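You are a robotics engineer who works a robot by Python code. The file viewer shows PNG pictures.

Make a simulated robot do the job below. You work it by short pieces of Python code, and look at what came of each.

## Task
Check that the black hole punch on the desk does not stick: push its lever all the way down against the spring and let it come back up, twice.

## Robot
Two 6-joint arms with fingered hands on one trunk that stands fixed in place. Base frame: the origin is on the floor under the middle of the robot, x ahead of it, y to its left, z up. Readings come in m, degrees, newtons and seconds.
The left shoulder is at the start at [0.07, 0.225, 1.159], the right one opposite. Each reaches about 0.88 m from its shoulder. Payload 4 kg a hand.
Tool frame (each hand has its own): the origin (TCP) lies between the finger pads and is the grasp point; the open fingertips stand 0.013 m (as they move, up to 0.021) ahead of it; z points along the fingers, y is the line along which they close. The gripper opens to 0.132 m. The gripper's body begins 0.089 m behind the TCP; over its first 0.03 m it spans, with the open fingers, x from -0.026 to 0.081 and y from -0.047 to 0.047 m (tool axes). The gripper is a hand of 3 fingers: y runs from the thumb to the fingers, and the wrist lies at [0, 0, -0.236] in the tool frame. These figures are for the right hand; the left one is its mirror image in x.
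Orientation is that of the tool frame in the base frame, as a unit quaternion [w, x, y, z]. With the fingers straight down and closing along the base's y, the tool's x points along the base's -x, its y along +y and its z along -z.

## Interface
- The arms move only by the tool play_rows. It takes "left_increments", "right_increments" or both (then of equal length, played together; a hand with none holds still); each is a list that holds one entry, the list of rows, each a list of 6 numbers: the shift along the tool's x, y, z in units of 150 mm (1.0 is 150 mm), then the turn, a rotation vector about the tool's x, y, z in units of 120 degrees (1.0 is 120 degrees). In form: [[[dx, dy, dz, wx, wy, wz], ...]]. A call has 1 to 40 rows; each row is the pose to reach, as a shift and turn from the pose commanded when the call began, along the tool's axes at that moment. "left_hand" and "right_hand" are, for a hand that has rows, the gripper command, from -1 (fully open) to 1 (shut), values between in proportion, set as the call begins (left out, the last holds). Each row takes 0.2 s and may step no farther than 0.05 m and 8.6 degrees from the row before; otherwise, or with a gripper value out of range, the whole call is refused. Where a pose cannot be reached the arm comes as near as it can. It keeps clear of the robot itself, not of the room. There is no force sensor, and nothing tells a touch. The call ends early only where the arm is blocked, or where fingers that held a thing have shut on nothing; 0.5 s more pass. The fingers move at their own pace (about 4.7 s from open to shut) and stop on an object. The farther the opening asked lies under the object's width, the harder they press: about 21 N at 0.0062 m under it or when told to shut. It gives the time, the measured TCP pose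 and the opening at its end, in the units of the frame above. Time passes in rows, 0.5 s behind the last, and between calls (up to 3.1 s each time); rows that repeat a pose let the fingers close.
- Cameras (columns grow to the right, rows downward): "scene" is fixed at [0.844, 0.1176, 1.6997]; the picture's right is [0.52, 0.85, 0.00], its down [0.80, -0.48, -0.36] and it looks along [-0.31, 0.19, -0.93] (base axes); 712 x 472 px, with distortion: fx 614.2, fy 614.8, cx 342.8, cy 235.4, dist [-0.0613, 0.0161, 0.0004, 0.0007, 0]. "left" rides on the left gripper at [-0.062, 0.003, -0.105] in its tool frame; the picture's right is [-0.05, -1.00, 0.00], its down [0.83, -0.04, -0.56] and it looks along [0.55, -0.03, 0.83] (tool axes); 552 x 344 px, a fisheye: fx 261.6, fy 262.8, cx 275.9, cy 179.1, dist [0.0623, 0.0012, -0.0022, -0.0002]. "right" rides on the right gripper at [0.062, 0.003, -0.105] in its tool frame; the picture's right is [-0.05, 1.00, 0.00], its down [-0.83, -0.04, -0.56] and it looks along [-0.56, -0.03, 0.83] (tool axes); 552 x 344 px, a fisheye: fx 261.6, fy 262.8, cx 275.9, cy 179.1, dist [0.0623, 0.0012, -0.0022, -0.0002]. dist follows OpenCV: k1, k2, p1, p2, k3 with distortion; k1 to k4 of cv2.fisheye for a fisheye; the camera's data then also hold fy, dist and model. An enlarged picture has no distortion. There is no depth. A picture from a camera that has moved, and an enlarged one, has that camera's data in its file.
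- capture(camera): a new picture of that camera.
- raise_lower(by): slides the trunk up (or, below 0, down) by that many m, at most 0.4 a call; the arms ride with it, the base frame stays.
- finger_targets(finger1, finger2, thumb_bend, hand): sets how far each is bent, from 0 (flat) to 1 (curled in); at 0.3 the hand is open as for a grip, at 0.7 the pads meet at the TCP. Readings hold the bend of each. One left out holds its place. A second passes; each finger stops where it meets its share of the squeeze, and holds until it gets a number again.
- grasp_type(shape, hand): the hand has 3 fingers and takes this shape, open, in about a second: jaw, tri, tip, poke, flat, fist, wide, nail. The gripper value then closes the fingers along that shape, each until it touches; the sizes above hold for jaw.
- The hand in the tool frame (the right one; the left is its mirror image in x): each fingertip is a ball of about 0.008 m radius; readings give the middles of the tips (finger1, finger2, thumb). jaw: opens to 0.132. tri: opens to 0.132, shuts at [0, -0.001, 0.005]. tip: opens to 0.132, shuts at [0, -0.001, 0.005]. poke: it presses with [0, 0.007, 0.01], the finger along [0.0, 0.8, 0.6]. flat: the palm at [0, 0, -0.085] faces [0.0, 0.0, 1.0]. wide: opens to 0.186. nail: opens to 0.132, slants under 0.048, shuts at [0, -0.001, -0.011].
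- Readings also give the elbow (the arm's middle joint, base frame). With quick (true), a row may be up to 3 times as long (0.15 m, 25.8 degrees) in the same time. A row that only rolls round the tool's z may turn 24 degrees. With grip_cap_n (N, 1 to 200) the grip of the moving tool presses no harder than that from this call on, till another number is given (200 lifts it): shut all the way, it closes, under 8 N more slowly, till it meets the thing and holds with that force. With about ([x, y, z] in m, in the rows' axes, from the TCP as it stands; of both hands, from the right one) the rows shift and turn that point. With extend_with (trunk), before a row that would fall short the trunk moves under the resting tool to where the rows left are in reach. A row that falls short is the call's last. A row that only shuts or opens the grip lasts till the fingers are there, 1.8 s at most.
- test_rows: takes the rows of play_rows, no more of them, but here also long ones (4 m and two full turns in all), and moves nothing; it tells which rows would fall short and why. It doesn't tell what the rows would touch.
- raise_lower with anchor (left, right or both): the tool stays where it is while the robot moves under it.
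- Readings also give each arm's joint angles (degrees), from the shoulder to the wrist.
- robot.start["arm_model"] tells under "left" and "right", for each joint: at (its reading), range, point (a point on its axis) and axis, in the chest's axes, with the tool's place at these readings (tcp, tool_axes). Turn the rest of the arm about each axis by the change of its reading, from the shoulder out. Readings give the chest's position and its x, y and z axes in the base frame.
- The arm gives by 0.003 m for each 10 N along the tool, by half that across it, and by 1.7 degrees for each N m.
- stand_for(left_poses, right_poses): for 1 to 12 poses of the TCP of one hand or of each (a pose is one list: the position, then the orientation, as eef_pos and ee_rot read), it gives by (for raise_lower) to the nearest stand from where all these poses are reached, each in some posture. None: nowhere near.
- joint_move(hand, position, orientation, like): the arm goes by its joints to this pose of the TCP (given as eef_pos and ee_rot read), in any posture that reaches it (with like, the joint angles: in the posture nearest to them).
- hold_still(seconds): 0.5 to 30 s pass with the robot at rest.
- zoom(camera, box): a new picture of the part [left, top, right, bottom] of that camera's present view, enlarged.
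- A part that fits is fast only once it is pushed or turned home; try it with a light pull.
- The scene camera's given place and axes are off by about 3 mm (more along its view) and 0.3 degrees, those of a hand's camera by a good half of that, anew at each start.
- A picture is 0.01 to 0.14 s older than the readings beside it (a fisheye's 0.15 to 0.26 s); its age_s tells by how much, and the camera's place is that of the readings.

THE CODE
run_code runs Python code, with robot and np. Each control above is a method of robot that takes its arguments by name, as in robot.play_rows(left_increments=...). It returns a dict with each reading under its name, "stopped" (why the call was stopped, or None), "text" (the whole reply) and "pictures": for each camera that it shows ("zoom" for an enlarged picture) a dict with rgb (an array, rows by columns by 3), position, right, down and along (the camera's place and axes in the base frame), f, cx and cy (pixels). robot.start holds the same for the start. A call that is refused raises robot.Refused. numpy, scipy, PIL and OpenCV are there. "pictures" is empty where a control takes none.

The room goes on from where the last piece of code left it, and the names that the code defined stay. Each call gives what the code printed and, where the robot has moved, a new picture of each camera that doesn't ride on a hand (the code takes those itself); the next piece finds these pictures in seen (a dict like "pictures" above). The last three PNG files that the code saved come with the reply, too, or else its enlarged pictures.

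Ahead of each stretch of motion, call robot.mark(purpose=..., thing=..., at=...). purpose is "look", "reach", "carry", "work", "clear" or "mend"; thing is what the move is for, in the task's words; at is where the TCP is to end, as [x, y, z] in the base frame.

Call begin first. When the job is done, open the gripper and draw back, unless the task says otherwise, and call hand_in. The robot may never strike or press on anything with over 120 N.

Request:
begin()

```text
The code runs in /workdir/runs/start0.
t: 0.0
left_eef_pos: [0.4101, 0.4211, 0.925]
left_ee_rot: [-0.028, 0.002, 1.0, 0.006]
left_width: 0.1317
left_shape: jaw
left_bend: [0.3, 0.3, 0.3]
left_fingertips: [[-0.0115, 0.0745, 0.0049], [0.0121, 0.0741, 0.0049], [0.0002, -0.0749, 0.0031]]
left_joint angles: [172.0, 73.8, 0.0, 117.5, 101.1, 77.5, -63.0]
left_elbow: [0.1091, 0.5357, 1.2457]
right_eef_pos: [0.6415, -0.0829, 0.9389]
right_ee_rot: [0.001, 0.004, 1.0, -0.003]
right_width: 0.1318
right_shape: jaw
right_bend: [0.3, 0.3, 0.3]
right_fingertips: [[0.0116, 0.0744, 0.0049], [-0.0129, 0.0737, 0.0052], [-0.0005, -0.0747, 0.0037]]
right_joint angles: [127.2, -17.5, 0.0, 66.6, 11.6, -58.8, -81.3]
right_elbow: [0.33, -0.1269, 1.324]
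trunk travel left (down, up): [-0.692, 0.148]
chest position: [0.0228, 0.0, 1.1586]
chest axes: [[0.9998, -0.0001, -0.0191], [0.0001, 1.0, -0.0001], [0.0191, 0.0001, 0.9998]]
at 0 s; pictures: scene
```

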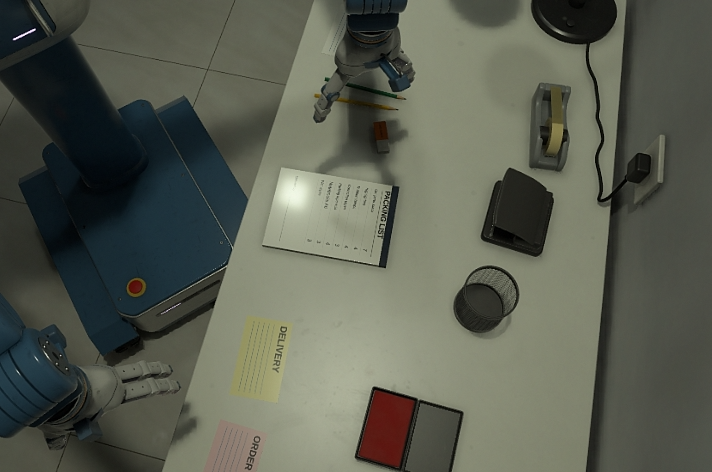

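```python
from PIL import Image
print(robot.start.keys())
print(robot.start['arm_model'])
z=robot.zoom(camera='scene',box=[460,150,580,270])
p=z['pictures']['zoom']; print({k:v for k,v in p.items() if k!='rgb'}, p['rgb'].shape)
Z0=p
Image.fromarray(p['rgb']).save('z.png')
for c in ['left','right']:
    r=robot.capture(camera=c); p=r['pictures'][c]; print({k:v for k,v in p.items() if k!='rgb'})
    globals()['C0'+c]=p
    Image.fromarray(p['rgb']).resize((1104,688)).save(c+'.png')
```

```text
dict_keys(['stopped', 'text', 't', 'left_eef_pos', 'left_ee_rot', 'left_width', 'left_shape', 'left_bend', 'left_fingertips', 'left_joint angles', 'left_elbow', 'right_eef_pos', 'right_ee_rot', 'right_width', 'right_shape', 'right_bend', 'right_fingertips', 'right_joint angles', 'right_elbow', 'trunk travel left (down, up)', 'chest position', 'chest axes', 'pictures', 'arm_model'])
{'left': {'at': [171.96, 73.8, 0.0, 117.55, 101.15, 77.46, -63.02], 'range': [[-66.0, 170.0], [-23.0, 147.0], [0.0, 0.0], [2.0, 144.0], [-164.0, 164.0], [-115.0, 115.0], [-172.0, 172.0]], 'point': [[0.0478, 0.1549, 0.0014], [0.0478, 0.2249, 0.0014], [0.0511, 0.3179, 0.0282], [0.0885, 0.5347, 0.0871], [0.191, 0.5151, 0.0689], [0.3776, 0.4192, 0.0181], [0.3767, 0.4198, -0.0369]], 'axis': [[0.0, -1.0, -0.0001], [-0.9927, 0.0, 0.1209], [0.0, 0.0, 0.0], [-0.1161, 0.2791, -0.9532], [-0.8645, 0.4441, 0.2354], [0.4573, 0.8893, 0.0018], [0.0157, -0.0102, 0.9998]], 'slides': [False, False, False, False, False, False, False], 'tcp': [0.3739, 0.4216, -0.2182], 'tool_axes': [[-0.9999, 0.0041, 0.0158], [0.0042, 0.9999, 0.0101], [-0.0157, 0.0102, -0.9998]]}, 'right': {'at': [127.2, -17.5, 0.0, 66.57, 11.56, -58.82, -81.26], 'range': [[-66.0, 170.0], [-23.0, 147.0], [0.0, 0.0], [2.0, 144.0], [-164.0, 164.0], [-115.0, 115.0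], [-172.0, 172.0]], 'point': [[0.0478, -0.1551, 0.0013], [0.0478, -0.2251, 0.0013], [0.1202, -0.196, 0.0585], [0.3078, -0.1281, 0.1685], [0.409, -0.1077, 0.1448], [0.596, -0.0818, 0.0401], [0.5982, -0.0822, -0.0148]], 'axis': [[0.0, -1.0, -0.0001], [0.6198, 0.0, -0.7848], [0.0, 0.0, 0.0], [-0.236, 0.9537, -0.1863], [0.8663, 0.1196, -0.4851], [0.1429, -0.9897, 0.0113], [0.0389, -0.0058, -0.9992]], 'slides': [False, False, False, False, False, False, False], 'tcp': [0.6052, -0.0832, -0.1961], 'tool_axes': [[-0.9992, 0.0087, -0.0389], [0.009, 0.9999, -0.0054], [0.0389, -0.0058, -0.9992]]}}
{'position': array([0.844 , 0.1176, 1.6997]), 'right': array([0.5191, 0.8547, 0.    ]), 'down': array([ 0.7974, -0.4842, -0.3601]), 'along': array([-0.3078,  0.1869, -0.9329]), 'f': 2410.1, 'cx': -344.3, 'cy': 338.1, 'age_s': 0.095} (475, 712, 3)
{'position': array([0.477 , 0.4227, 1.0265]), 'right': array([ 0.0473, -0.9988, -0.0125]), 'down': array([-0.7999, -0.0455,  0.5983]), 'along': array([-0.5981, -0.0183, -0.8011]), 'f': 261.6, 'cx': 275.9, 'cy': 179.1, 'fy': 262.8, 'dist': array([ 0.0623,  0.0012, -0.0022, -0.0002]), 'model': 'fisheye', 'age_s': 0.232}
{'position': array([ 0.5812, -0.0789,  1.0436]), 'right': array([ 0.0623,  0.998 , -0.0052]), 'down': array([ 0.8294, -0.0488,  0.5565]), 'along': array([ 0.5552, -0.039 , -0.8308]), 'f': 261.6, 'cx': 275.9, 'cy': 179.1, 'fy': 262.8, 'dist': array([ 0.0623,  0.0012, -0.0022, -0.0002]), 'model': 'fisheye', 'age_s': 0.226}
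at 0 s; pictures: z.png, left.png, right.png
```

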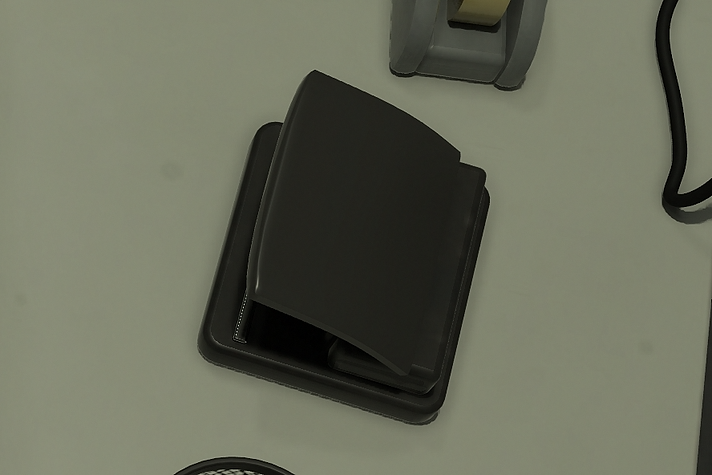

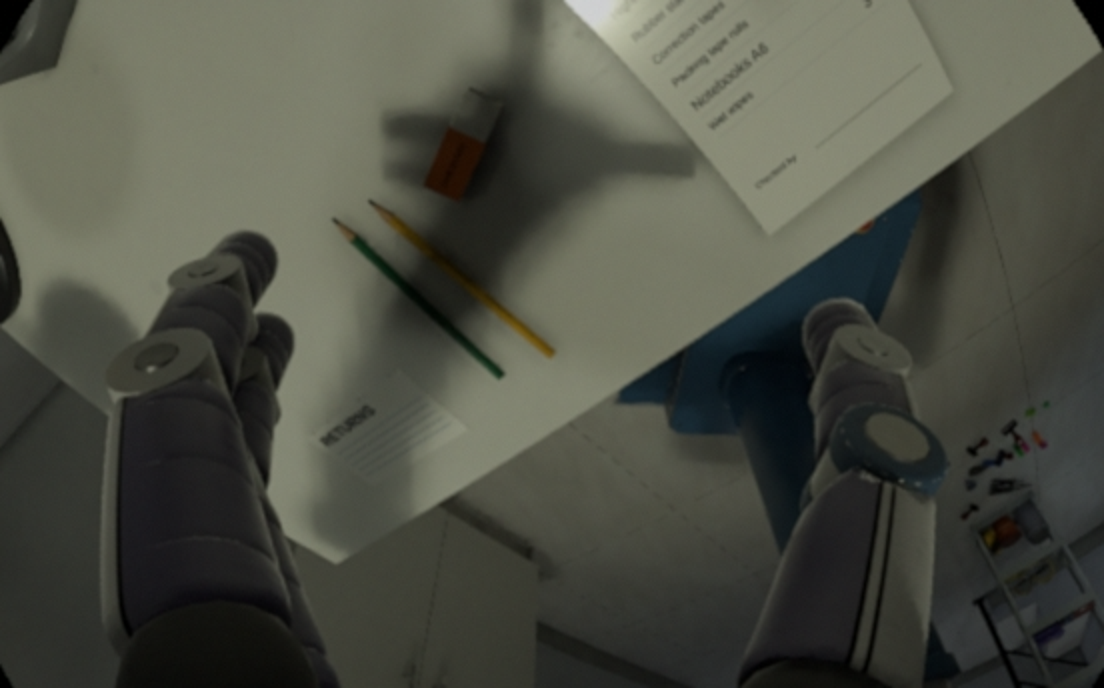

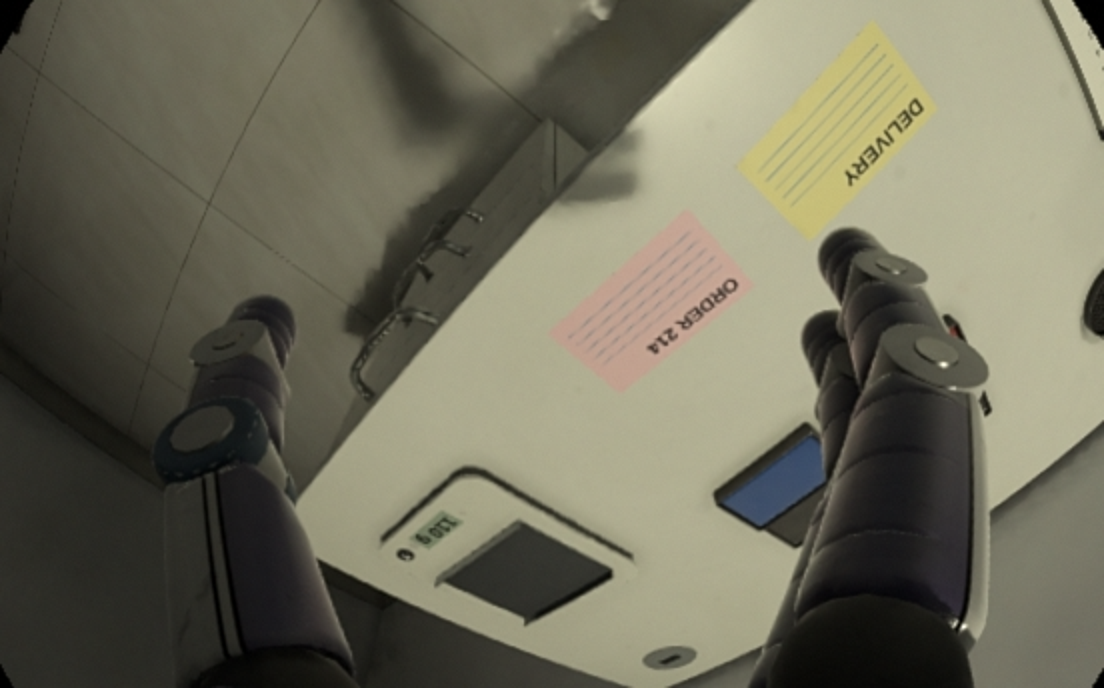

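```python
import cv2
from scipy.spatial.transform import Rotation as Rot
S0=robot.start['pictures']['scene']
print({k:v for k,v in S0.items() if k!='rgb'})
def ray(p,u,v):
    K=np.array([[p['f'],0,p['cx']],[0,p.get('fy',p['f']),p['cy']],[0,0,1.]])
    pt=np.array([[[u,v]]],float)
    if p.get('model')=='fisheye': n=cv2.fisheye.undistortPoints(pt,K,np.array(p['dist'],float))[0,0]
    elif 'dist' in p: n=cv2.undistortPoints(pt,K,np.array(p['dist'],float))[0,0]
    else: n=np.array([(u-p['cx'])/p['f'],(v-p['cy'])/p['f']])
    d=n[0]*np.array(p['right'])+n[1]*np.array(p['down'])+np.array(p['along'])
    return np.array(p['position']),d/np.linalg.norm(d)
def proj(p,X):
    X=np.atleast_2d(X)-np.array(p['position'])
    c=np.stack([X@p['right'],X@p['down'],X@p['along']],1)
    K=np.array([[p['f'],0,p['cx']],[0,p.get('fy',p['f']),p['cy']],[0,0,1.]])
    if p.get('model')=='fisheye': return cv2.fisheye.projectPoints(c[None],np.zeros(3),np.zeros(3),K,np.array(p['dist'],float))[0][0]
    return cv2.projectPoints(c,np.zeros(3),np.zeros(3),K,np.array(p.get('dist',np.zeros(5)),float))[0][:,0]
def tri(*rs):
    A=np.zeros((3,3));b=np.zeros(3)
    for o,d in rs:
        M=np.eye(3)-np.outer(d,d);A+=M;b+=M@o
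    X=np.linalg.solve(A,b)
    return X,[float(np.linalg.norm(np.cross(X-o,d))) for o,d in rs]
def onz(p,u,v,z):
    o,d=ray(p,u,v);return o+d*(z-o[2])/d[2]
print(tri(ray(S0,397.5,109.5),ray(C0left,370/2,201/2)))
print(tri(ray(S0,406,99),ray(C0left,333/2,219/2)))
print(tri(ray(S0,281,168),ray(C0left,769/2,234/2)))
print(tri(ray(S0,293.5,321),ray(C0right,938/2,108/2)))
print(tri(ray(S0,277,402.5),ray(C0right,810/2,240/2)))
print(tri(ray(S0,231,394),ray(C0right,738/2,167/2)))
print(tri(ray(S0,221,420),ray(C0right,688/2,209/2)))
z=robot.zoom(camera='scene',box=[470,160,570,262])
Z1=z['pictures']['zoom']
def br(a,g=0.55,k=1.6): return (np.clip(a/255.*k,0,1)**g*255).astype(np.uint8)
im=Image.fromarray(br(Z1['rgb'],0.7,2.5)); im.resize((im.width*2,im.height*2),Image.LANCZOS).save('z.png'); print(Z1['rgb'].shape)
```

```text
{'position': array([0.844 , 0.1176, 1.6997]), 'right': array([0.5191, 0.8547, 0.    ]), 'down': array([ 0.7974, -0.4842, -0.3601]), 'along': array([-0.3078,  0.1869, -0.9329]), 'f': 614.2, 'cx': 342.8, 'cy': 235.4, 'fy': 614.8, 'dist': array([-0.0613,  0.0161,  0.0004,  0.0007,  0.    ]), 'model': 'radial', 'age_s': 0.095}
(array([0.37458535, 0.52180747, 0.74983928]), [0.0031454685205534196, 0.0031454685205534174])
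(array([0.37678824, 0.53385627, 0.77842407]), [0.00228303736616465, 0.0022830373661646705])
(array([0.36044203, 0.28435906, 0.7323431 ]), [0.0010962010735240646, 0.0010962010735239762])
(array([0.61012218, 0.16720027, 0.73317084]), [0.0004803685743849213, 0.00048036857438481673])
(array([0.70607847, 0.08342678, 0.73213213]), [0.0013960648264671144, 0.0013960648264671914])
(array([0.6579645 , 0.02836657, 0.7300013 ]), [0.0012153727479133378, 0.0012153727479132007])
(array([ 0.68469401, -0.00269359,  0.7304667 ]), [0.0014095844101265692, 0.0014095844101267396])
(475, 712, 3)
at 0 s; pictures: z.png
```

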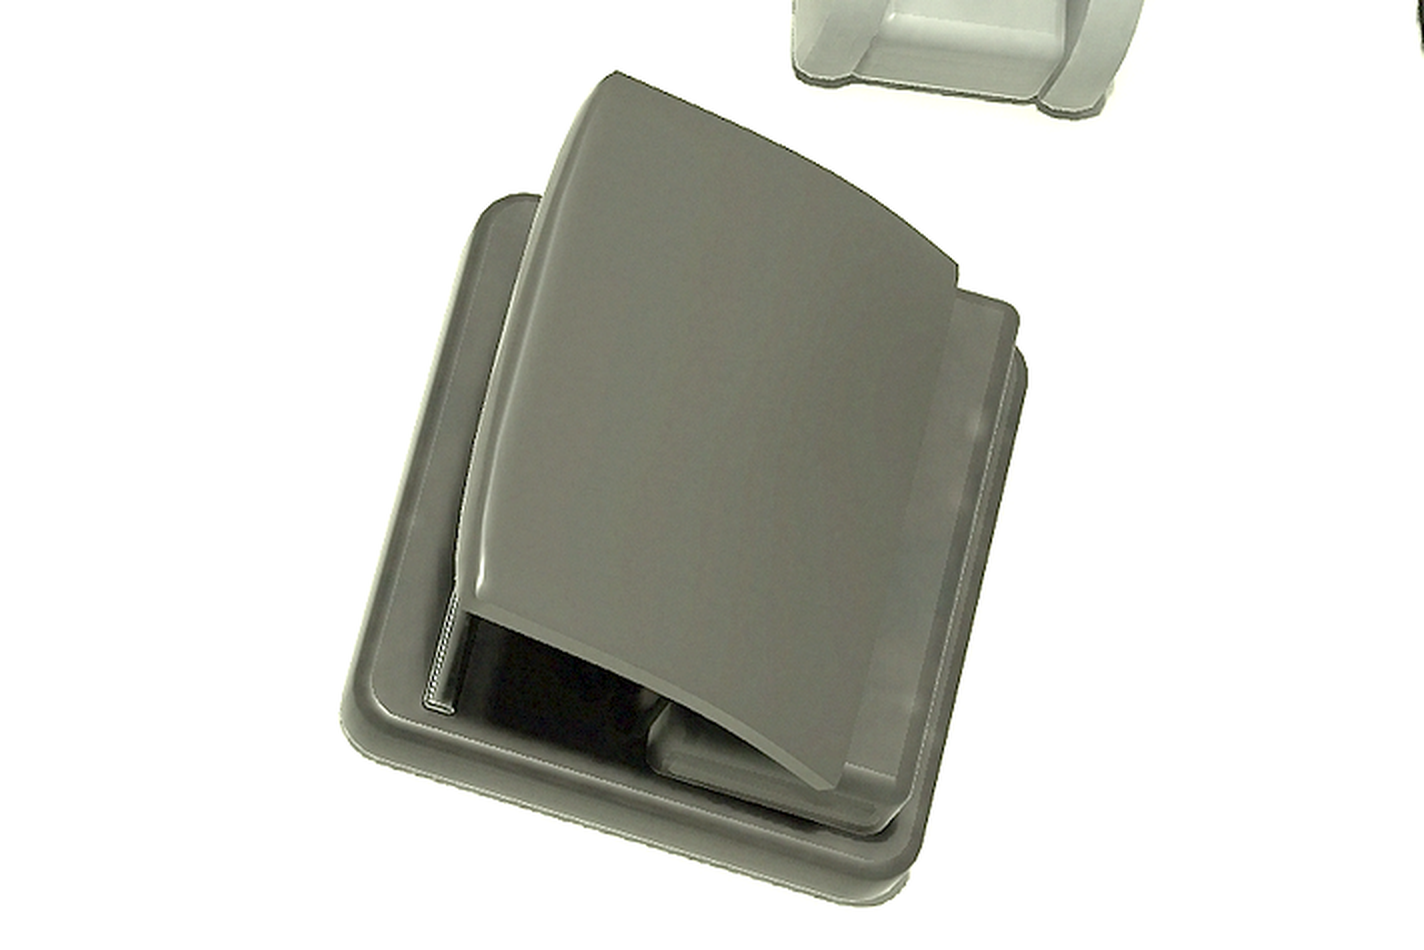

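```python
np.set_printoptions(precision=4,suppress=True)
T=0.731
pts={'bFR':(335,748),'bBR':(895,915),'bBL':(1032,350),'bFL':(490,185),'lFL':(615,71),'lFR':(462,605),'lBR':(825,790),'lBL':(958,265),'lFM':(505,340),'hBR':(895,800),'hBL':(1020,305)}
for k,(u,v) in pts.items():
    print(k,[onz(Z1,u/2,v/2,T+h)[:2] for h in (0,0.015,0.04,0.06,0.08,0.1)])
for n,(u,v) in {'cup':(480,310),'tape':(548,165),'tape2':(552,90),'lamp':(575,15),'wall':(640,165)}.items(): print(n,onz(S0,u,v,T))
```

```text
bFR [array([0.6524, 0.505 ]), array([0.6554, 0.499 ]), array([0.6603, 0.489 ]), array([0.6643, 0.481 ]), array([0.6682, 0.473 ]), array([0.6722, 0.465 ])]
bBR [array([0.731 , 0.5725]), array([0.7328, 0.5654]), array([0.7357, 0.5537]), array([0.738 , 0.5443]), array([0.7404, 0.5349]), array([0.7427, 0.5255])]
bBL [array([0.6554, 0.6637]), array([0.6583, 0.6552]), array([0.6632, 0.6411]), array([0.6671, 0.6299]), array([0.671 , 0.6186]), array([0.6749, 0.6073])]
bFL [array([0.5749, 0.5973]), array([0.579 , 0.5899]), array([0.586 , 0.5775]), array([0.5916, 0.5676]), array([0.5971, 0.5577]), array([0.6027, 0.5478])]
lFL [array([0.5677, 0.6322]), array([0.572 , 0.6242]), array([0.5791, 0.6109]), array([0.5848, 0.6003]), array([0.5905, 0.5897]), array([0.5962, 0.5791])]
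lFR [array([0.6417, 0.5416]), array([0.6448, 0.535 ]), array([0.65  , 0.5241]), array([0.6542, 0.5153]), array([0.6584, 0.5066]), array([0.6626, 0.4978])]
lBR [array([0.7053, 0.5765]), array([0.7075, 0.5694]), array([0.7111, 0.5575]), array([0.7139, 0.548 ]), array([0.7168, 0.5386]), array([0.7196, 0.5291])]
lBL [array([0.6343, 0.6628]), array([0.6375, 0.6543]), array([0.6429, 0.6403]), array([0.6473, 0.629 ]), array([0.6516, 0.6177]), array([0.6559, 0.6065])]
lFM [array([0.6025, 0.5804]), array([0.6062, 0.5733]), array([0.6124, 0.5613]), array([0.6174, 0.5518]), array([0.6224, 0.5422]), array([0.6274, 0.5326])]
hBR [array([0.7135, 0.5861]), array([0.7155, 0.5789]), array([0.7189, 0.5668]), array([0.7216, 0.5571]), array([0.7243, 0.5475]), array([0.727 , 0.5378])]
hBL [array([0.6469, 0.6676]), array([0.65 , 0.659]), array([0.655 , 0.6449]), array([0.6591, 0.6335]), array([0.6632, 0.6221]), array([0.6673, 0.6108])]
cup [0.7504 0.4345 0.731 ]
tape [0.5993 0.6939 0.731 ]
tape2 [0.4782 0.8    0.731 ]
lamp [0.3619 0.953  0.731 ]
wall [0.6854 0.8378 0.731 ]
at 0 s; pictures: none, as the robot has not moved
```

```python
z=robot.zoom(camera='scene',box=[290,10,450,130]); Image.fromarray(br(z['pictures']['zoom']['rgb'],0.7,1.5)).save('z.png')
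def q2R(q): return Rot.from_quat([q[1],q[2],q[3],q[0]])
def R2q(R): q=R.as_quat(); return [q[3],q[0],q[1],q[2]]
a=np.radians(40.2); B=np.array([np.cos(a),np.sin(a),0]); L=np.array([-np.sin(a),np.cos(a),0]); U=np.array([0,0,1.])
C=np.array([0.655,0.581,T])
def ori(t,flip=False):
    t=np.radians(t); zt=B*np.sin(t)-U*np.cos(t); yt=B*np.cos(t)+U*np.sin(t)
    if flip: yt=-yt
    return Rot.from_matrix(np.stack([np.cross(yt,zt),yt,zt],1))
def rows(p0,R0,poses):
    return [[list(R0.inv().apply(np.array(p)-p0)/0.15)+list((R0.inv()*R).as_rotvec(degrees=True)/120) for p,R in poses]]
p0=np.array(robot.start['left_eef_pos']);R0=q2R(robot.start['left_ee_rot'])
for fl in (False,True):
  for t in (5,10,15,20):
    R=ori(t,fl); P=C-0.03*B
    r=robot.test_rows(left_increments=rows(p0,R0,[(P+U*0.13,R),(P+U*0.07,R),(P+U*0.02,R)]))
    print(fl,t,r['text'])
```

```text
False 5 left hand would fall short: row 1, 2, 3 (row 1: joint 4 at its end (1 is at the shoulder); short by 0.032 m and 6.0 degrees; the last pose is in reach with the trunk moved by -0.05 m; with extend_with the robot looks for a place from which the rows are in reach)
left fingertips at the last pose, as now bent (base frame): [[0.697, 0.601, 0.757], [0.681, 0.619, 0.756], [0.576, 0.514, 0.743]]
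False 10 left hand would fall short: row 1, 2, 3 (row 1: joint 4 at its end (1 is at the shoulder); short by 0.007 m and 1.0 degrees; another posture of the arm reaches the last pose; with extend_with the robot looks for a place from which the rows are in reach)
left fingertips at the last pose, as now bent (base frame): [[0.696, 0.601, 0.763], [0.681, 0.619, 0.763], [0.577, 0.515, 0.737]]
False 15 left hand would fall short: row 3 (row 3: joint 4 at its end (1 is at the shoulder); short by 0.05 m and 0.0 degrees; another posture of the arm reaches the last pose; with extend_with the robot looks for a place from which the rows are in reach)
left fingertips at the last pose, as now bent (base frame): [[0.695, 0.6, 0.769], [0.68, 0.618, 0.769], [0.578, 0.516, 0.731]]
False 20 every row is in reach
left fingertips at the last pose, as now bent (base frame): [[0.694, 0.599, 0.776], [0.679, 0.617, 0.775], [0.58, 0.517, 0.725]]
True 5 left hand would fall short: row 1, 2, 3 (row 1: joint 4 at its end (1 is at the shoulder); short by 0.035 m and 16.0 degrees; the last pose is in reach with the trunk moved by -0.05 m; with extend_with the robot looks for a place from which the rows are in reach)
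left fingertips at the last pose, as now bent (base frame): [[0.569, 0.524, 0.742], [0.584, 0.505, 0.743], [0.689, 0.611, 0.758]]
True 10 left hand would fall short: row 1, 2, 3 (row 1: joint 4 at its end (1 is at the shoulder); short by 0.006 m and 2.0 degrees; another posture of the arm reaches the last pose; with extend_with the robot looks for a place from which the rows are in reach)
left fingertips at the last pose, as now bent (base frame): [[0.57, 0.525, 0.736], [0.585, 0.506, 0.736], [0.689, 0.61, 0.764]]
True 15 left hand would fall short: row 3 (row 3: joint 4 at its end (1 is at the shoulder); short by 0.05 m and 0.0 degrees; another posture of the arm reaches the last pose; with extend_with the robot looks for a place from which the rows are in reach)
left fingertips at the last pose, as now bent (base frame): [[0.571, 0.526, 0.73], [0.587, 0.507, 0.73], [0.688, 0.61, 0.771]]
True 20 every row is in reach
left fingertips at the last pose, as now bent (base frame): [[0.573, 0.527, 0.724], [0.589, 0.509, 0.724], [0.687, 0.609, 0.777]]
at 0 s; pictures: scene, z.png
```

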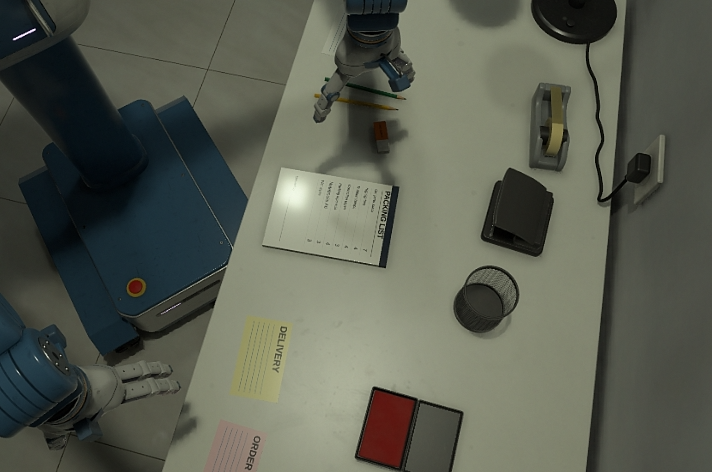

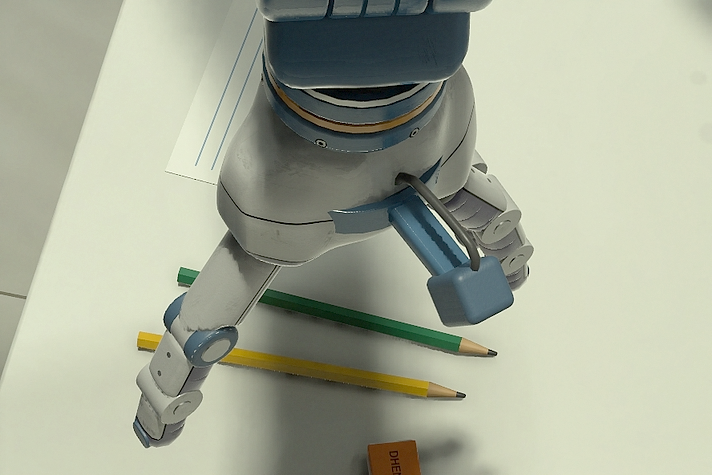

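```python
robot.mark(purpose='reach',thing='black hole punch lever',at=list(C-0.03*B+U*0.11))
r=robot.grasp_type(shape='fist',hand='left'); print(r['text'])
p=robot.capture(camera='left')['pictures']['left']; C1=p
Image.fromarray(br(p['rgb'],0.7,1.5)).resize((1104,688),Image.LANCZOS).save('left.png')
z=robot.zoom(camera='scene',box=[290,10,450,130]); Image.fromarray(br(z['pictures']['zoom']['rgb'],0.7,1.5)).save('z.png')
```

```text
t: 1.6
left_eef_pos: [0.4099, 0.4214, 0.9251]
left_ee_rot: [-0.031, 0.003, 0.999, 0.005]
left_width: 0.0
left_shape: fist
left_bend: [1.0, 1.0, 0.87]
left_fingertips: [[-0.0122, -0.0353, -0.0752], [0.0114, -0.0342, -0.0751], [0.0003, 0.0074, -0.0056]]
left_joint angles: [170.7, 71.8, 0.0, 117.1, 102.7, 75.9, -63.6]
left_elbow: [0.116, 0.5315, 1.2535]
right_eef_pos: [0.6416, -0.0831, 0.9386]
right_ee_rot: [0.0, 0.005, 1.0, -0.004]
right_width: 0.1318
right_shape: jaw
right_bend: [0.3, 0.3, 0.3]
right_fingertips: [[0.0116, 0.0744, 0.0049], [-0.0129, 0.0737, 0.0052], [-0.0005, -0.0747, 0.0037]]
right_joint angles: [127.0, -17.5, 0.0, 66.2, 11.3, -59.0, -80.9]
right_elbow: [0.3328, -0.1297, 1.3185]
trunk travel left (down, up): [-0.692, 0.148]
chest position: [0.0222, -0.0005, 1.158]
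chest axes: [[0.9998, -0.0001, -0.0191], [0.0, 1.0, -0.0001], [0.0191, 0.0001, 0.9998]]
at 2 s; pictures: scene, left.png, z.png
```

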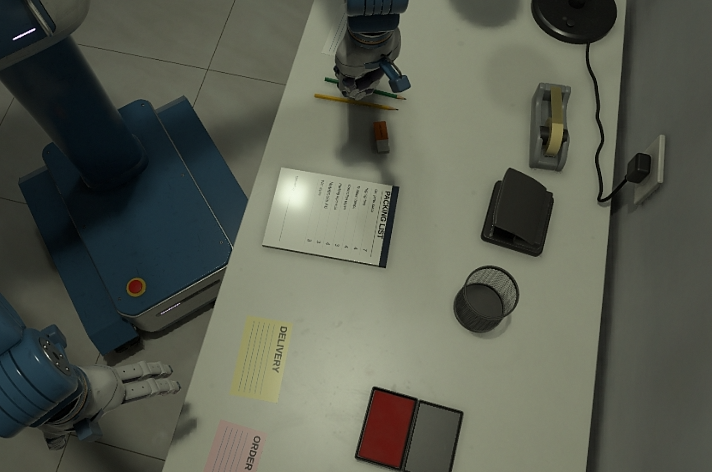

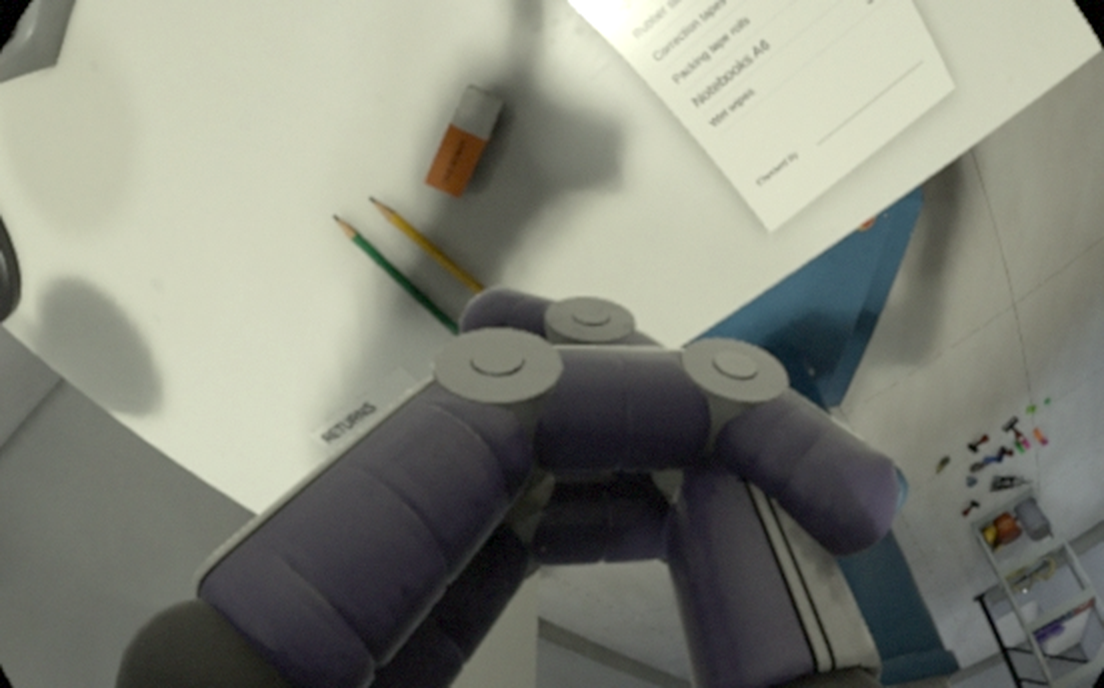

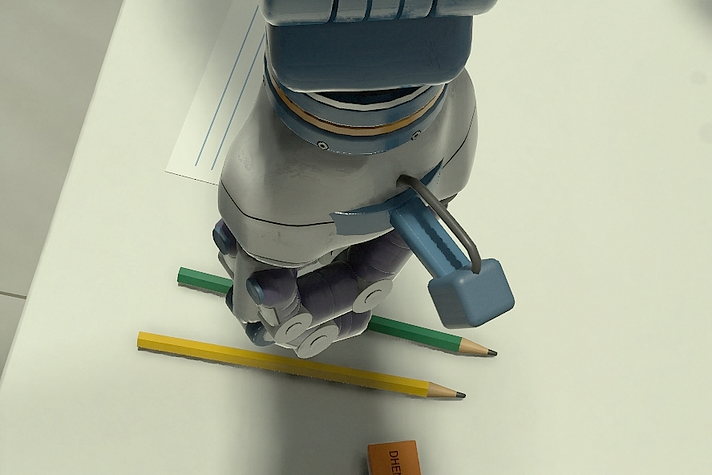

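```python
def pose(r): return np.array(r['left_eef_pos']),q2R(r['left_ee_rot'])
p0,R0=pose(r)
def intool(p,u,v,x,p0,R0):
    o,d=ray(p,u,v); o=R0.inv().apply(o-p0); d=R0.inv().apply(d); return o+d*(x-o[0])/d[0]
for n,(u,v,x) in {'thumbDIP':(590,319,-0.009),'tip':(505,328,0),'fPIP':(497,364,-0.022),'fDIP':(735,367,-0.021),'ftip':(845,500,-0.012)}.items():
    print(n,intool(C1,u/2,v/2,x,p0,R0))
print(proj(C1,p0+R0.apply(np.array(r['left_fingertips'])))*2)
```

```text
thumbDIP [-0.009  -0.006  -0.0096]
tip [0.     0.0124 0.0003]
fPIP [-0.022   0.0099 -0.0464]
fDIP [-0.021  -0.0246 -0.0431]
ftip [-0.012  -0.0387 -0.0613]
[[864.1468 585.1271]
 [785.6581 670.6451]
 [525.2017 343.6419]]
at 2 s; pictures: none, as the robot has not moved
```

```python
TIP=np.array([0.0003,0.0074,-0.0056])
Rp=ori(20,True)
def tcp_for(tip): return tip-Rp.apply(TIP)
hover=tcp_for(C-0.035*B+U*0.125)
n=20
def ease(n,k=0.25):
    t=(np.arange(n)+0.5)/n; v=np.minimum(1,np.minimum(t,1-t)/k); s=np.cumsum(v); return s/s[-1]
s=ease(n,0.2); rv=(R0.inv()*Rp).as_rotvec()
print(np.degrees(np.linalg.norm(rv))*np.diff(s).max())
poses=[(p0+(hover-p0)*np.array([x,x,x**2]),R0*Rot.from_rotvec(rv*x)) for x in s]
rw=rows(p0,R0,poses)
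t=robot.test_rows(left_increments=rw); print(t['text'])
if 'every row' in t['text']:
    robot.mark(purpose='reach',thing='black hole punch lever',at=list(hover))
    r=robot.play_rows(left_increments=rw); print(r['text']); print(hover,R2q(Rp))
    C2=robot.capture(camera='left')['pictures']['left']
    Image.fromarray(br(C2['rgb'],0.7,1.8)).resize((1656,1032),Image.LANCZOS).save('left.png')
    Z2=robot.zoom(camera='scene',box=[470,160,570,262])['pictures']['zoom']
    Image.fromarray(br(Z2['rgb'],0.7,2)).resize((1424,950),Image.LANCZOS).save('z.png')
```

```text
8.251849210924902
every row is in reach
left fingertips at the last pose, as now bent (base frame): [[0.63, 0.58, 0.94], [0.646, 0.561, 0.941], [0.627, 0.559, 0.861]]
t: 6.8
left_eef_pos: [0.6352, 0.5645, 0.8581]
left_ee_rot: [-0.156, 0.893, -0.414, 0.081]
left_width: 0.0
left_shape: fist
left_bend: [1.0, 1.0, 0.77]
left_fingertips: [[-0.0121, -0.0336, -0.0793], [0.0126, -0.0326, -0.0793], [-0.0005, 0.0047, -0.0119]]
left_joint angles: [122.4, 38.4, 0.0, 68.2, 142.1, 31.7, 32.7]
left_elbow: [0.2996, 0.4234, 1.2723]
right_eef_pos: [0.6417, -0.0831, 0.9387]
right_ee_rot: [0.0, 0.005, 1.0, -0.004]
right_width: 0.1318
right_shape: jaw
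right_bend: [0.3, 0.3, 0.3]
right_fingertips: [[0.0116, 0.0744, 0.0049], [-0.0129, 0.0737, 0.0052], [-0.0005, -0.0747, 0.0037]]
right_joint angles: [127.0, -17.5, 0.0, 66.2, 11.3, -59.1, -80.9]
right_elbow: [0.3328, -0.1297, 1.3185]
left joints allow a turn about the tool's z of: [200.0, -140.0]
trunk travel left (down, up): [-0.692, 0.148]
chest position: [0.0222, -0.0005, 1.158]
chest axes: [[0.9998, 0.0, -0.0191], [0.0, 1.0, 0.0], [0.0191, 0.0, 0.9998]]
[0.6348 0.5644 0.8533] [np.float64(-0.15750654014541002), np.float64(0.8932639775975508), np.float64(-0.4146393333001062), np.float64(0.0731121017237786)]
at 7 s; pictures: scene, left.png, z.png
```

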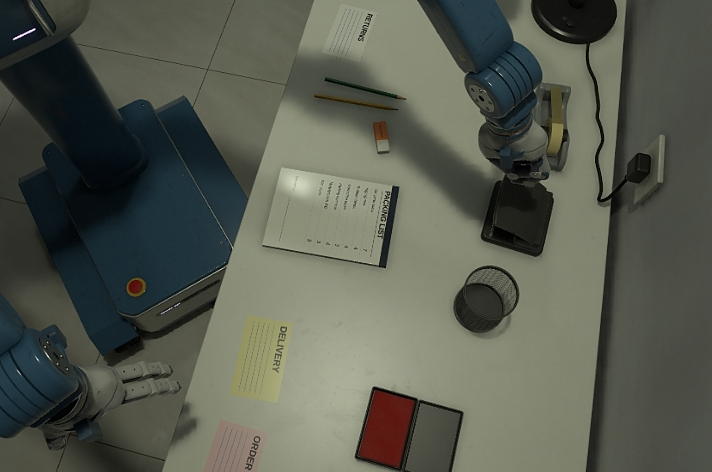

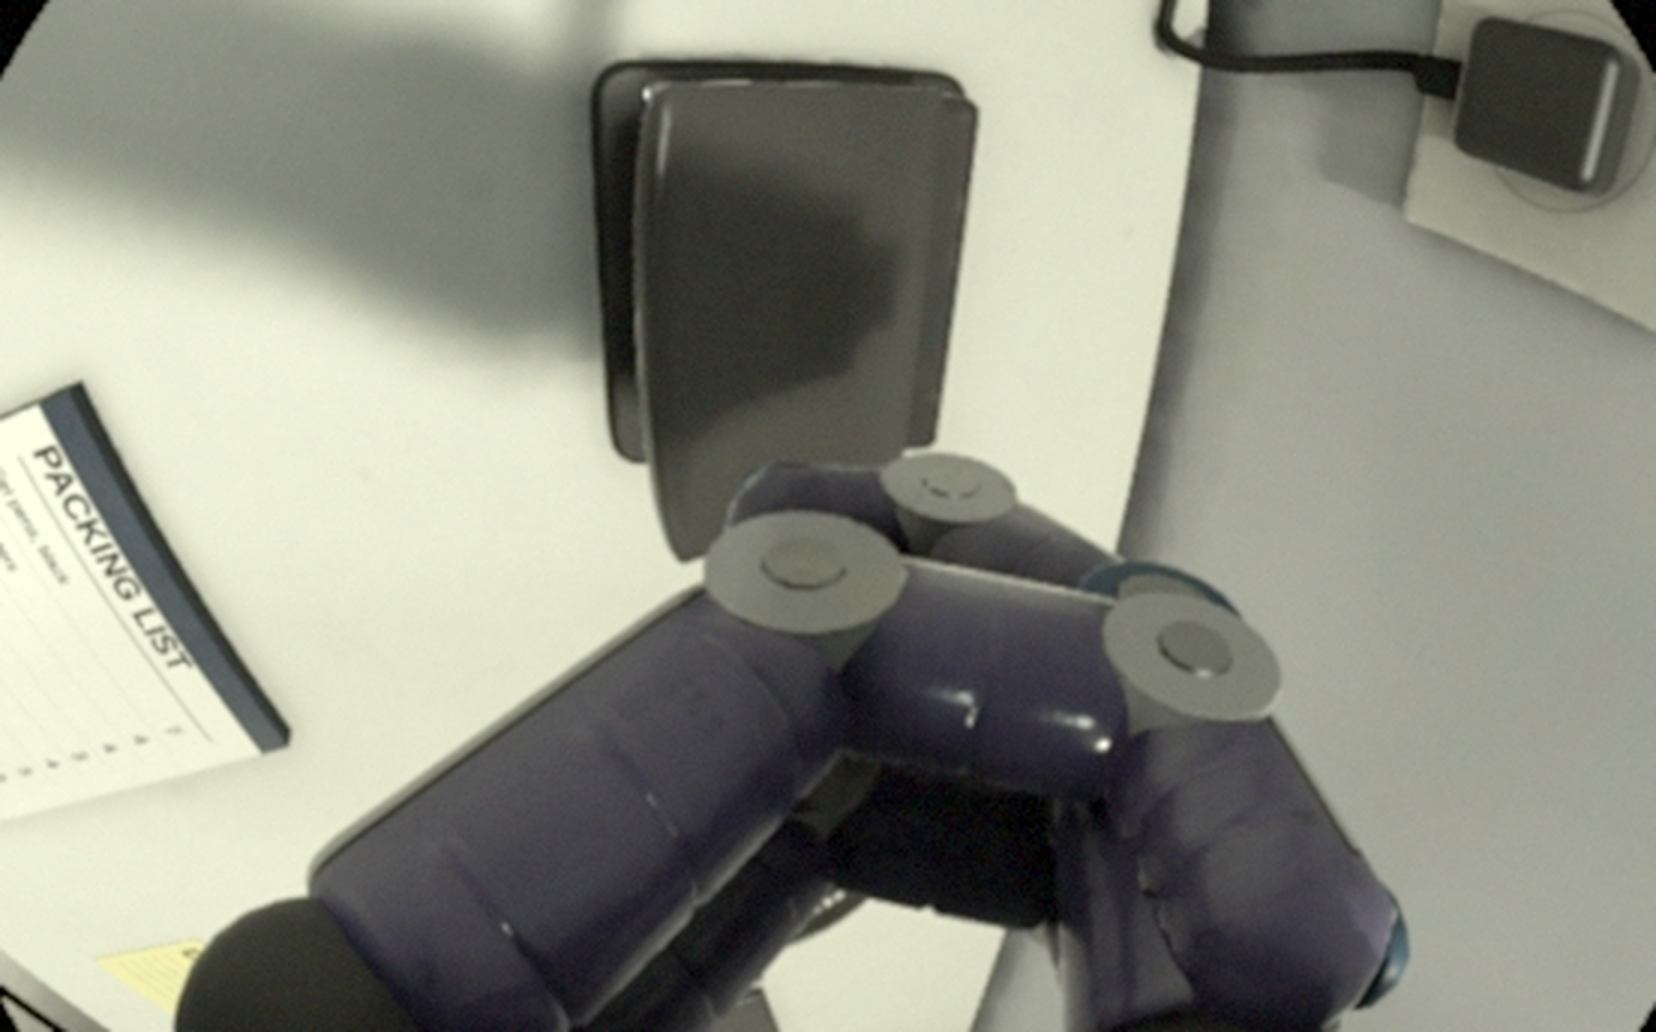

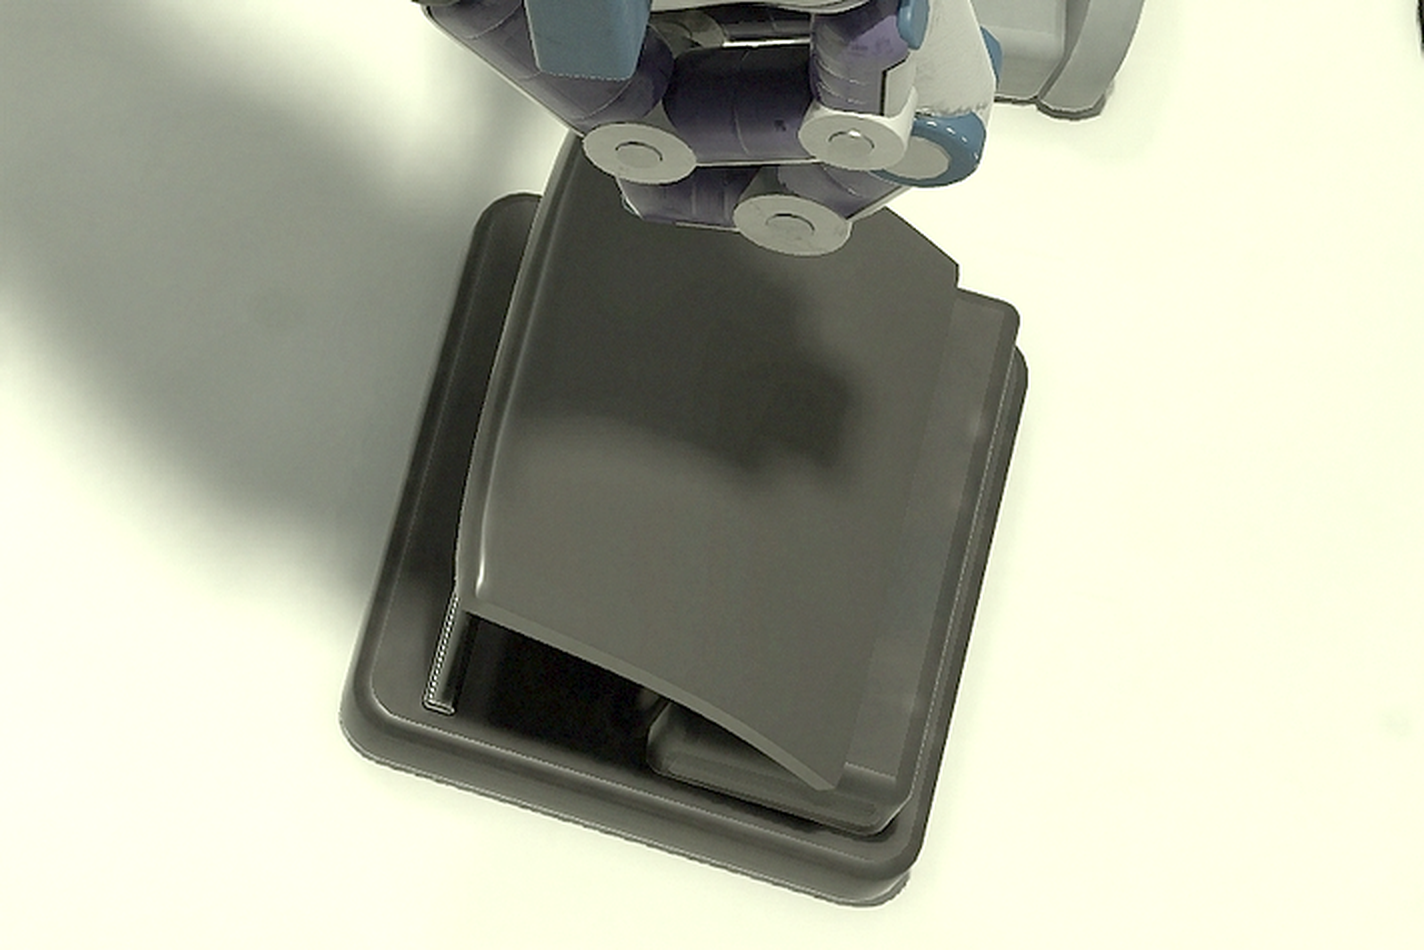

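```python
rr=robot.capture(camera='left'); print(rr['text']); C2=rr['pictures']['left']
Image.fromarray(br(C2['rgb'],0.7,2.2)[0:210,170:360]).resize((950,1050),Image.LANCZOS).save('left.png')
zz=robot.zoom(camera='left',box=[170,0,360,210]); ZL=zz['pictures']['zoom']; print(ZL['rgb'].shape)
im=Image.fromarray(br(ZL['rgb'],0.7,2.2)); im.resize((im.width*3,im.height*3),Image.LANCZOS).save('zl.png')
def loc(X): X=np.array(X)-C; return np.array([X@B,X@L,X@U])
```

```text
taken
(552, 552, 3)
at 7 s; pictures: left.png, zl.png
```

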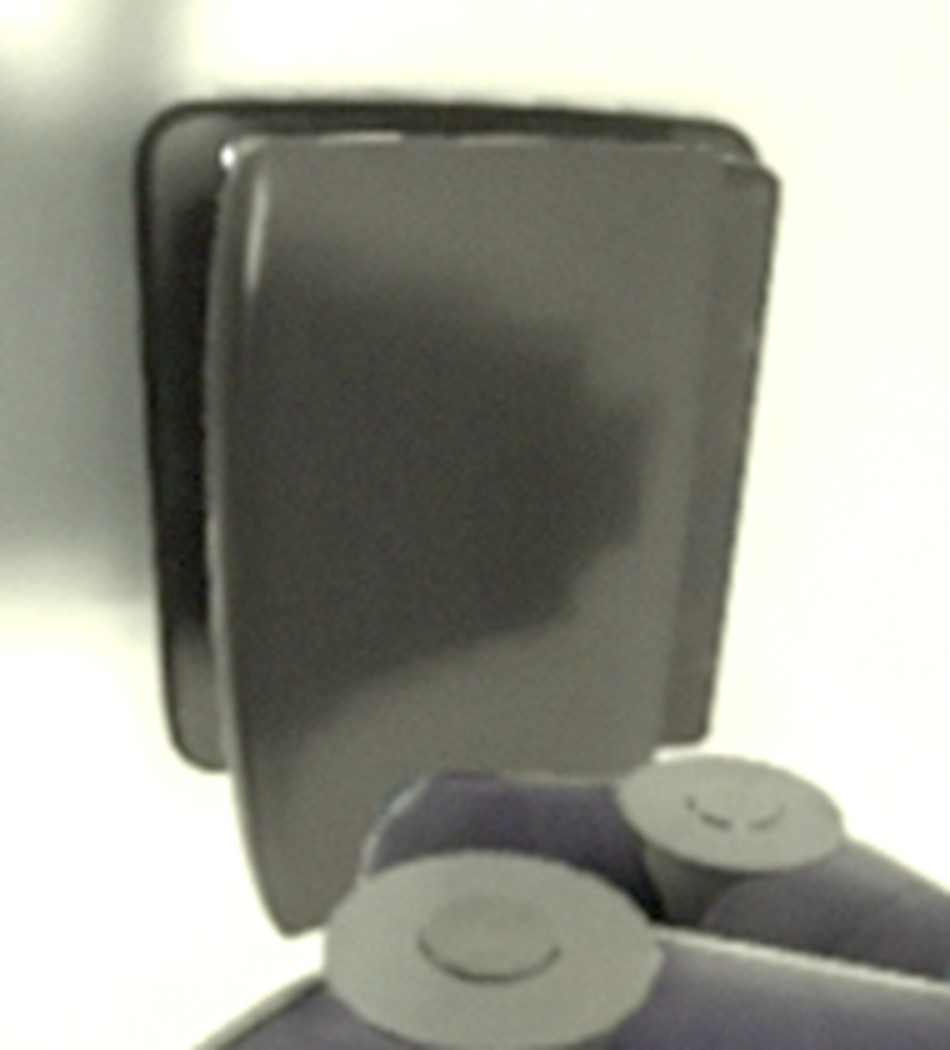

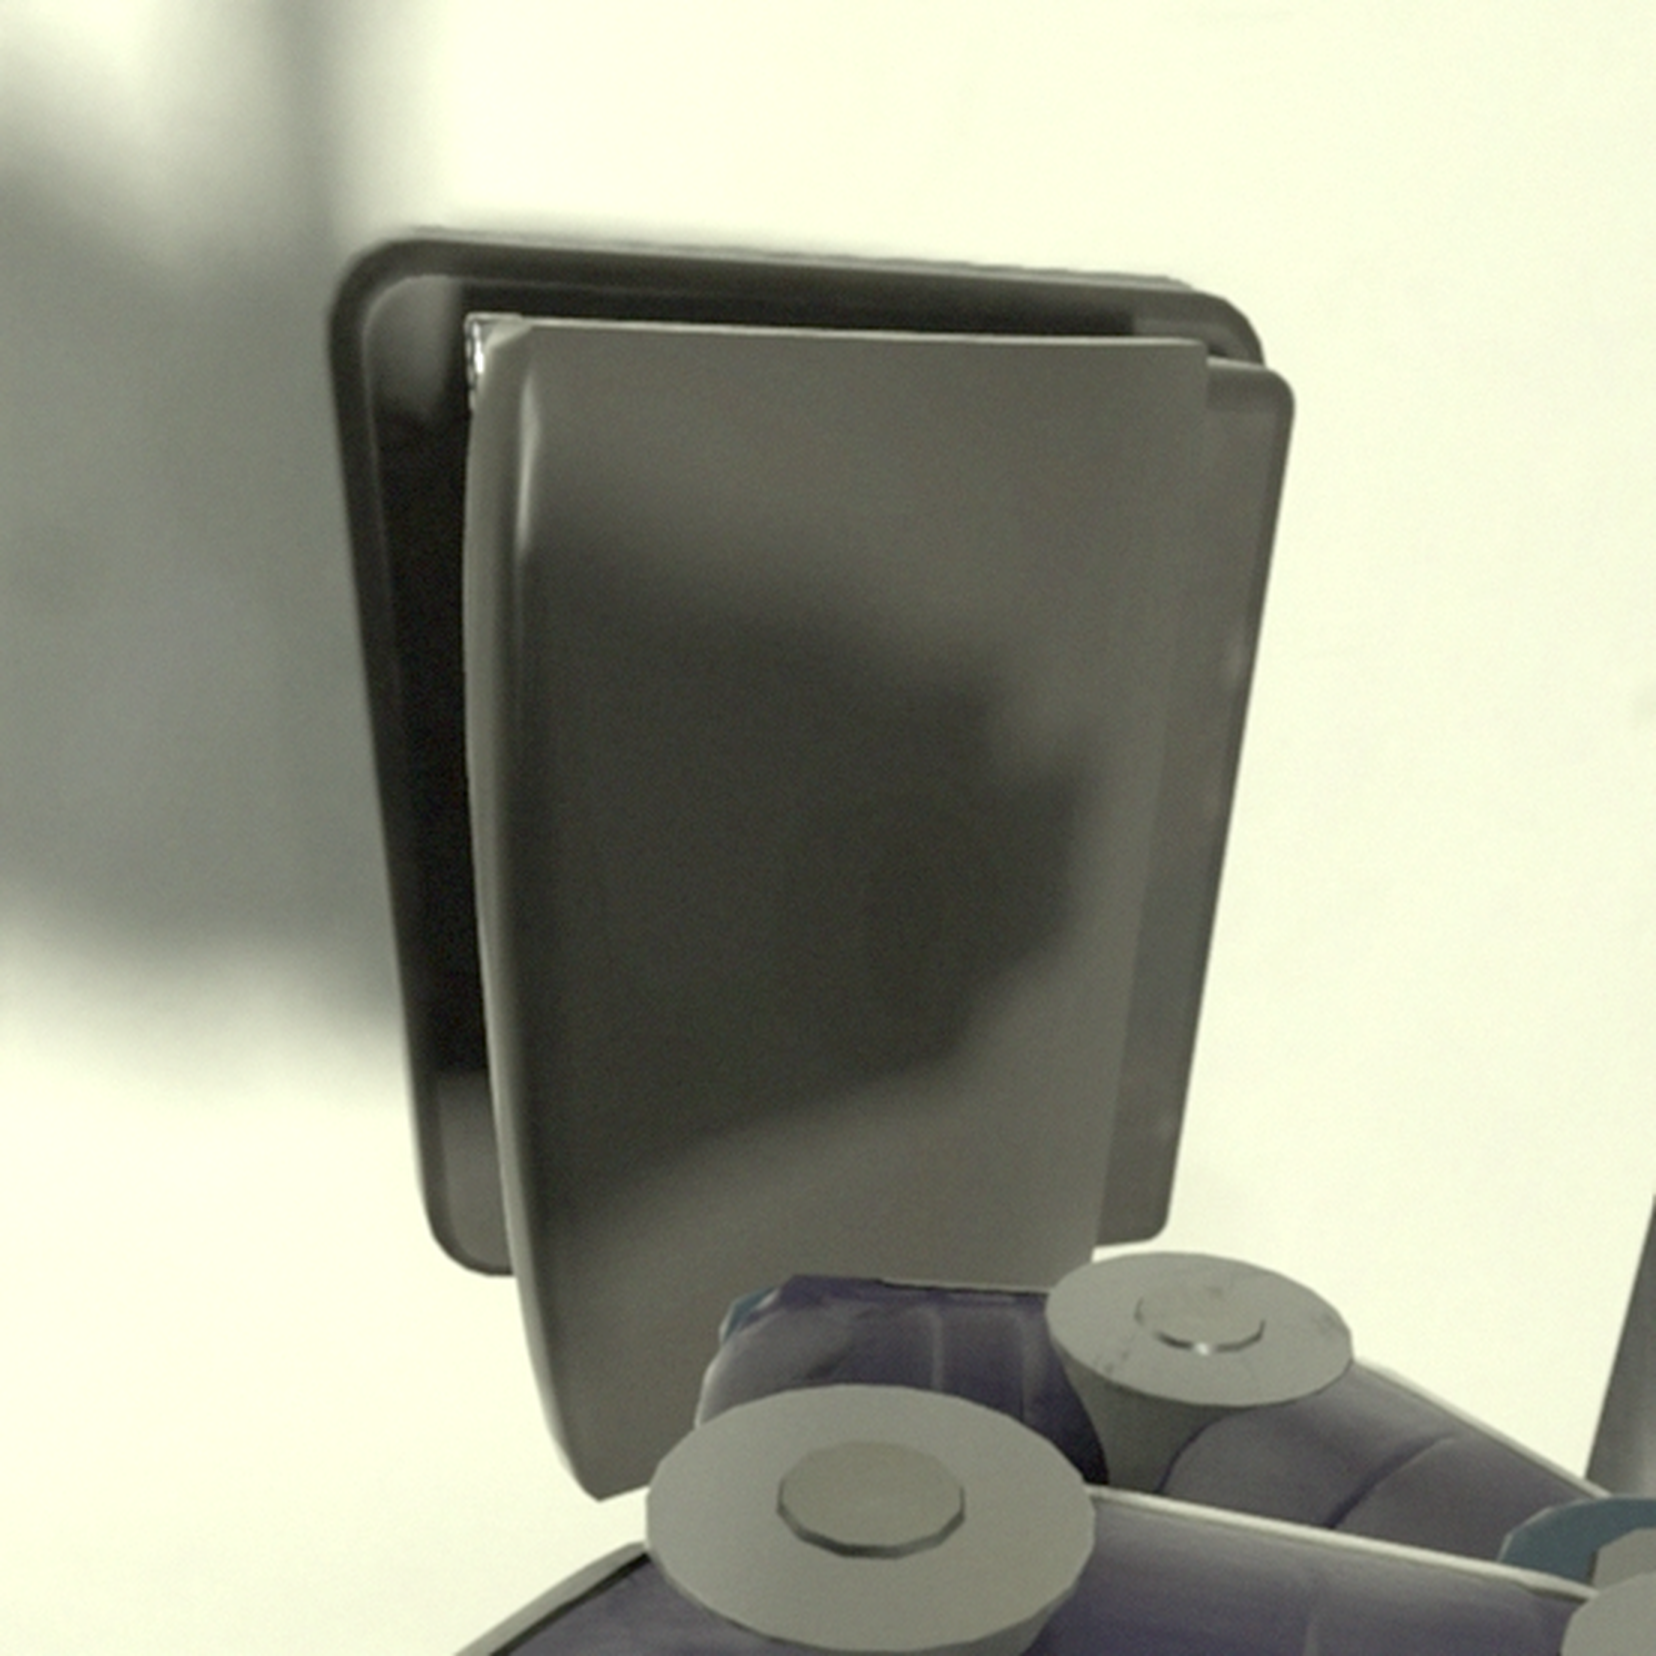

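```python
for n,(a_,b_) in {'lFL':((615,71),(530,322)),'lFR':((478,600),(598,1499)),'lBL':((958,265),(1205,343)),'hBL':((1015,308),(1288,380)),'hBR':((905,800),(1162,1235)),'baseFLin':((497,213),(380,290)),'baseFRin':((380,712),(455,1255))}.items():
    X,e=tri(ray(Z1,a_[0]/2,a_[1]/2),ray(ZL,b_[0]/3,b_[1]/3)); print(n,loc(X),e[0])
def onL(p,u,v,l):
    o,d=ray(p,u,v); return loc(o+d*(l-(o-C)@L)/(d@L))
for u,v in [(615,71),(700,107),(800,152),(880,202),(958,265)]: print(onL(Z1,u/2,v/2,0.054))
for u,v in [(478,600),(560,632),(660,676),(750,724),(835,783),(660,705),(655,765),(430,708)]: print(onL(Z1,u/2,v/2,-0.054))
print(C2['position'],ZL['position'],loc(C2['position']))
p1,R1=pose(r); print(p1+R1.apply([-0.062,0.003,-0.105]), loc(p1+R1.apply(r['left_fingertips'][2])))
print(intool(ZL,1200/3,1322/3,-0.009,p1,R1))
print(rr.keys())
```

```text
lFL [-0.0404  0.0585  0.0629] 0.0010523674235767158
lFR [-0.041  -0.0514  0.0676] 0.000540557971076407
lBL [0.0319 0.0573 0.0351] 0.002204873193611484
hBL [0.0442 0.0542 0.0317] 0.0022623614435609866
hBR [ 0.0443 -0.0477  0.0333] 0.0016276723309149122
baseFLin [-0.0463  0.058   0.0017] 0.00190918109377086
baseFRin [-0.047  -0.0509  0.0092] 0.0010215856129411308
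[-0.0424  0.054   0.0702]
[-0.026   0.054   0.0665]
[-0.0064  0.054   0.0611]
[0.0108 0.054  0.0521]
[0.0294 0.054  0.0383]
[-0.0422 -0.054   0.0731]
[-0.0272 -0.054   0.0703]
[-0.0084 -0.054   0.065 ]
[ 0.0095 -0.054   0.0569]
[ 0.0283 -0.054   0.0437]
[-0.0054 -0.054   0.0537]
[ 0.0003 -0.054   0.0289]
[-0.0394 -0.054   0.0242]
[0.5619 0.5886 0.9548] [0.5619 0.5886 0.9548] [-0.0662  0.0659  0.2238]
[0.5644 0.5879 0.9546] [-0.0343  0.0008  0.1366]
[-0.009  -0.0163 -0.0081]
dict_keys(['stopped', 'text', 'taken', 'pictures'])
at 7 s; pictures: none, as the robot has not moved
```

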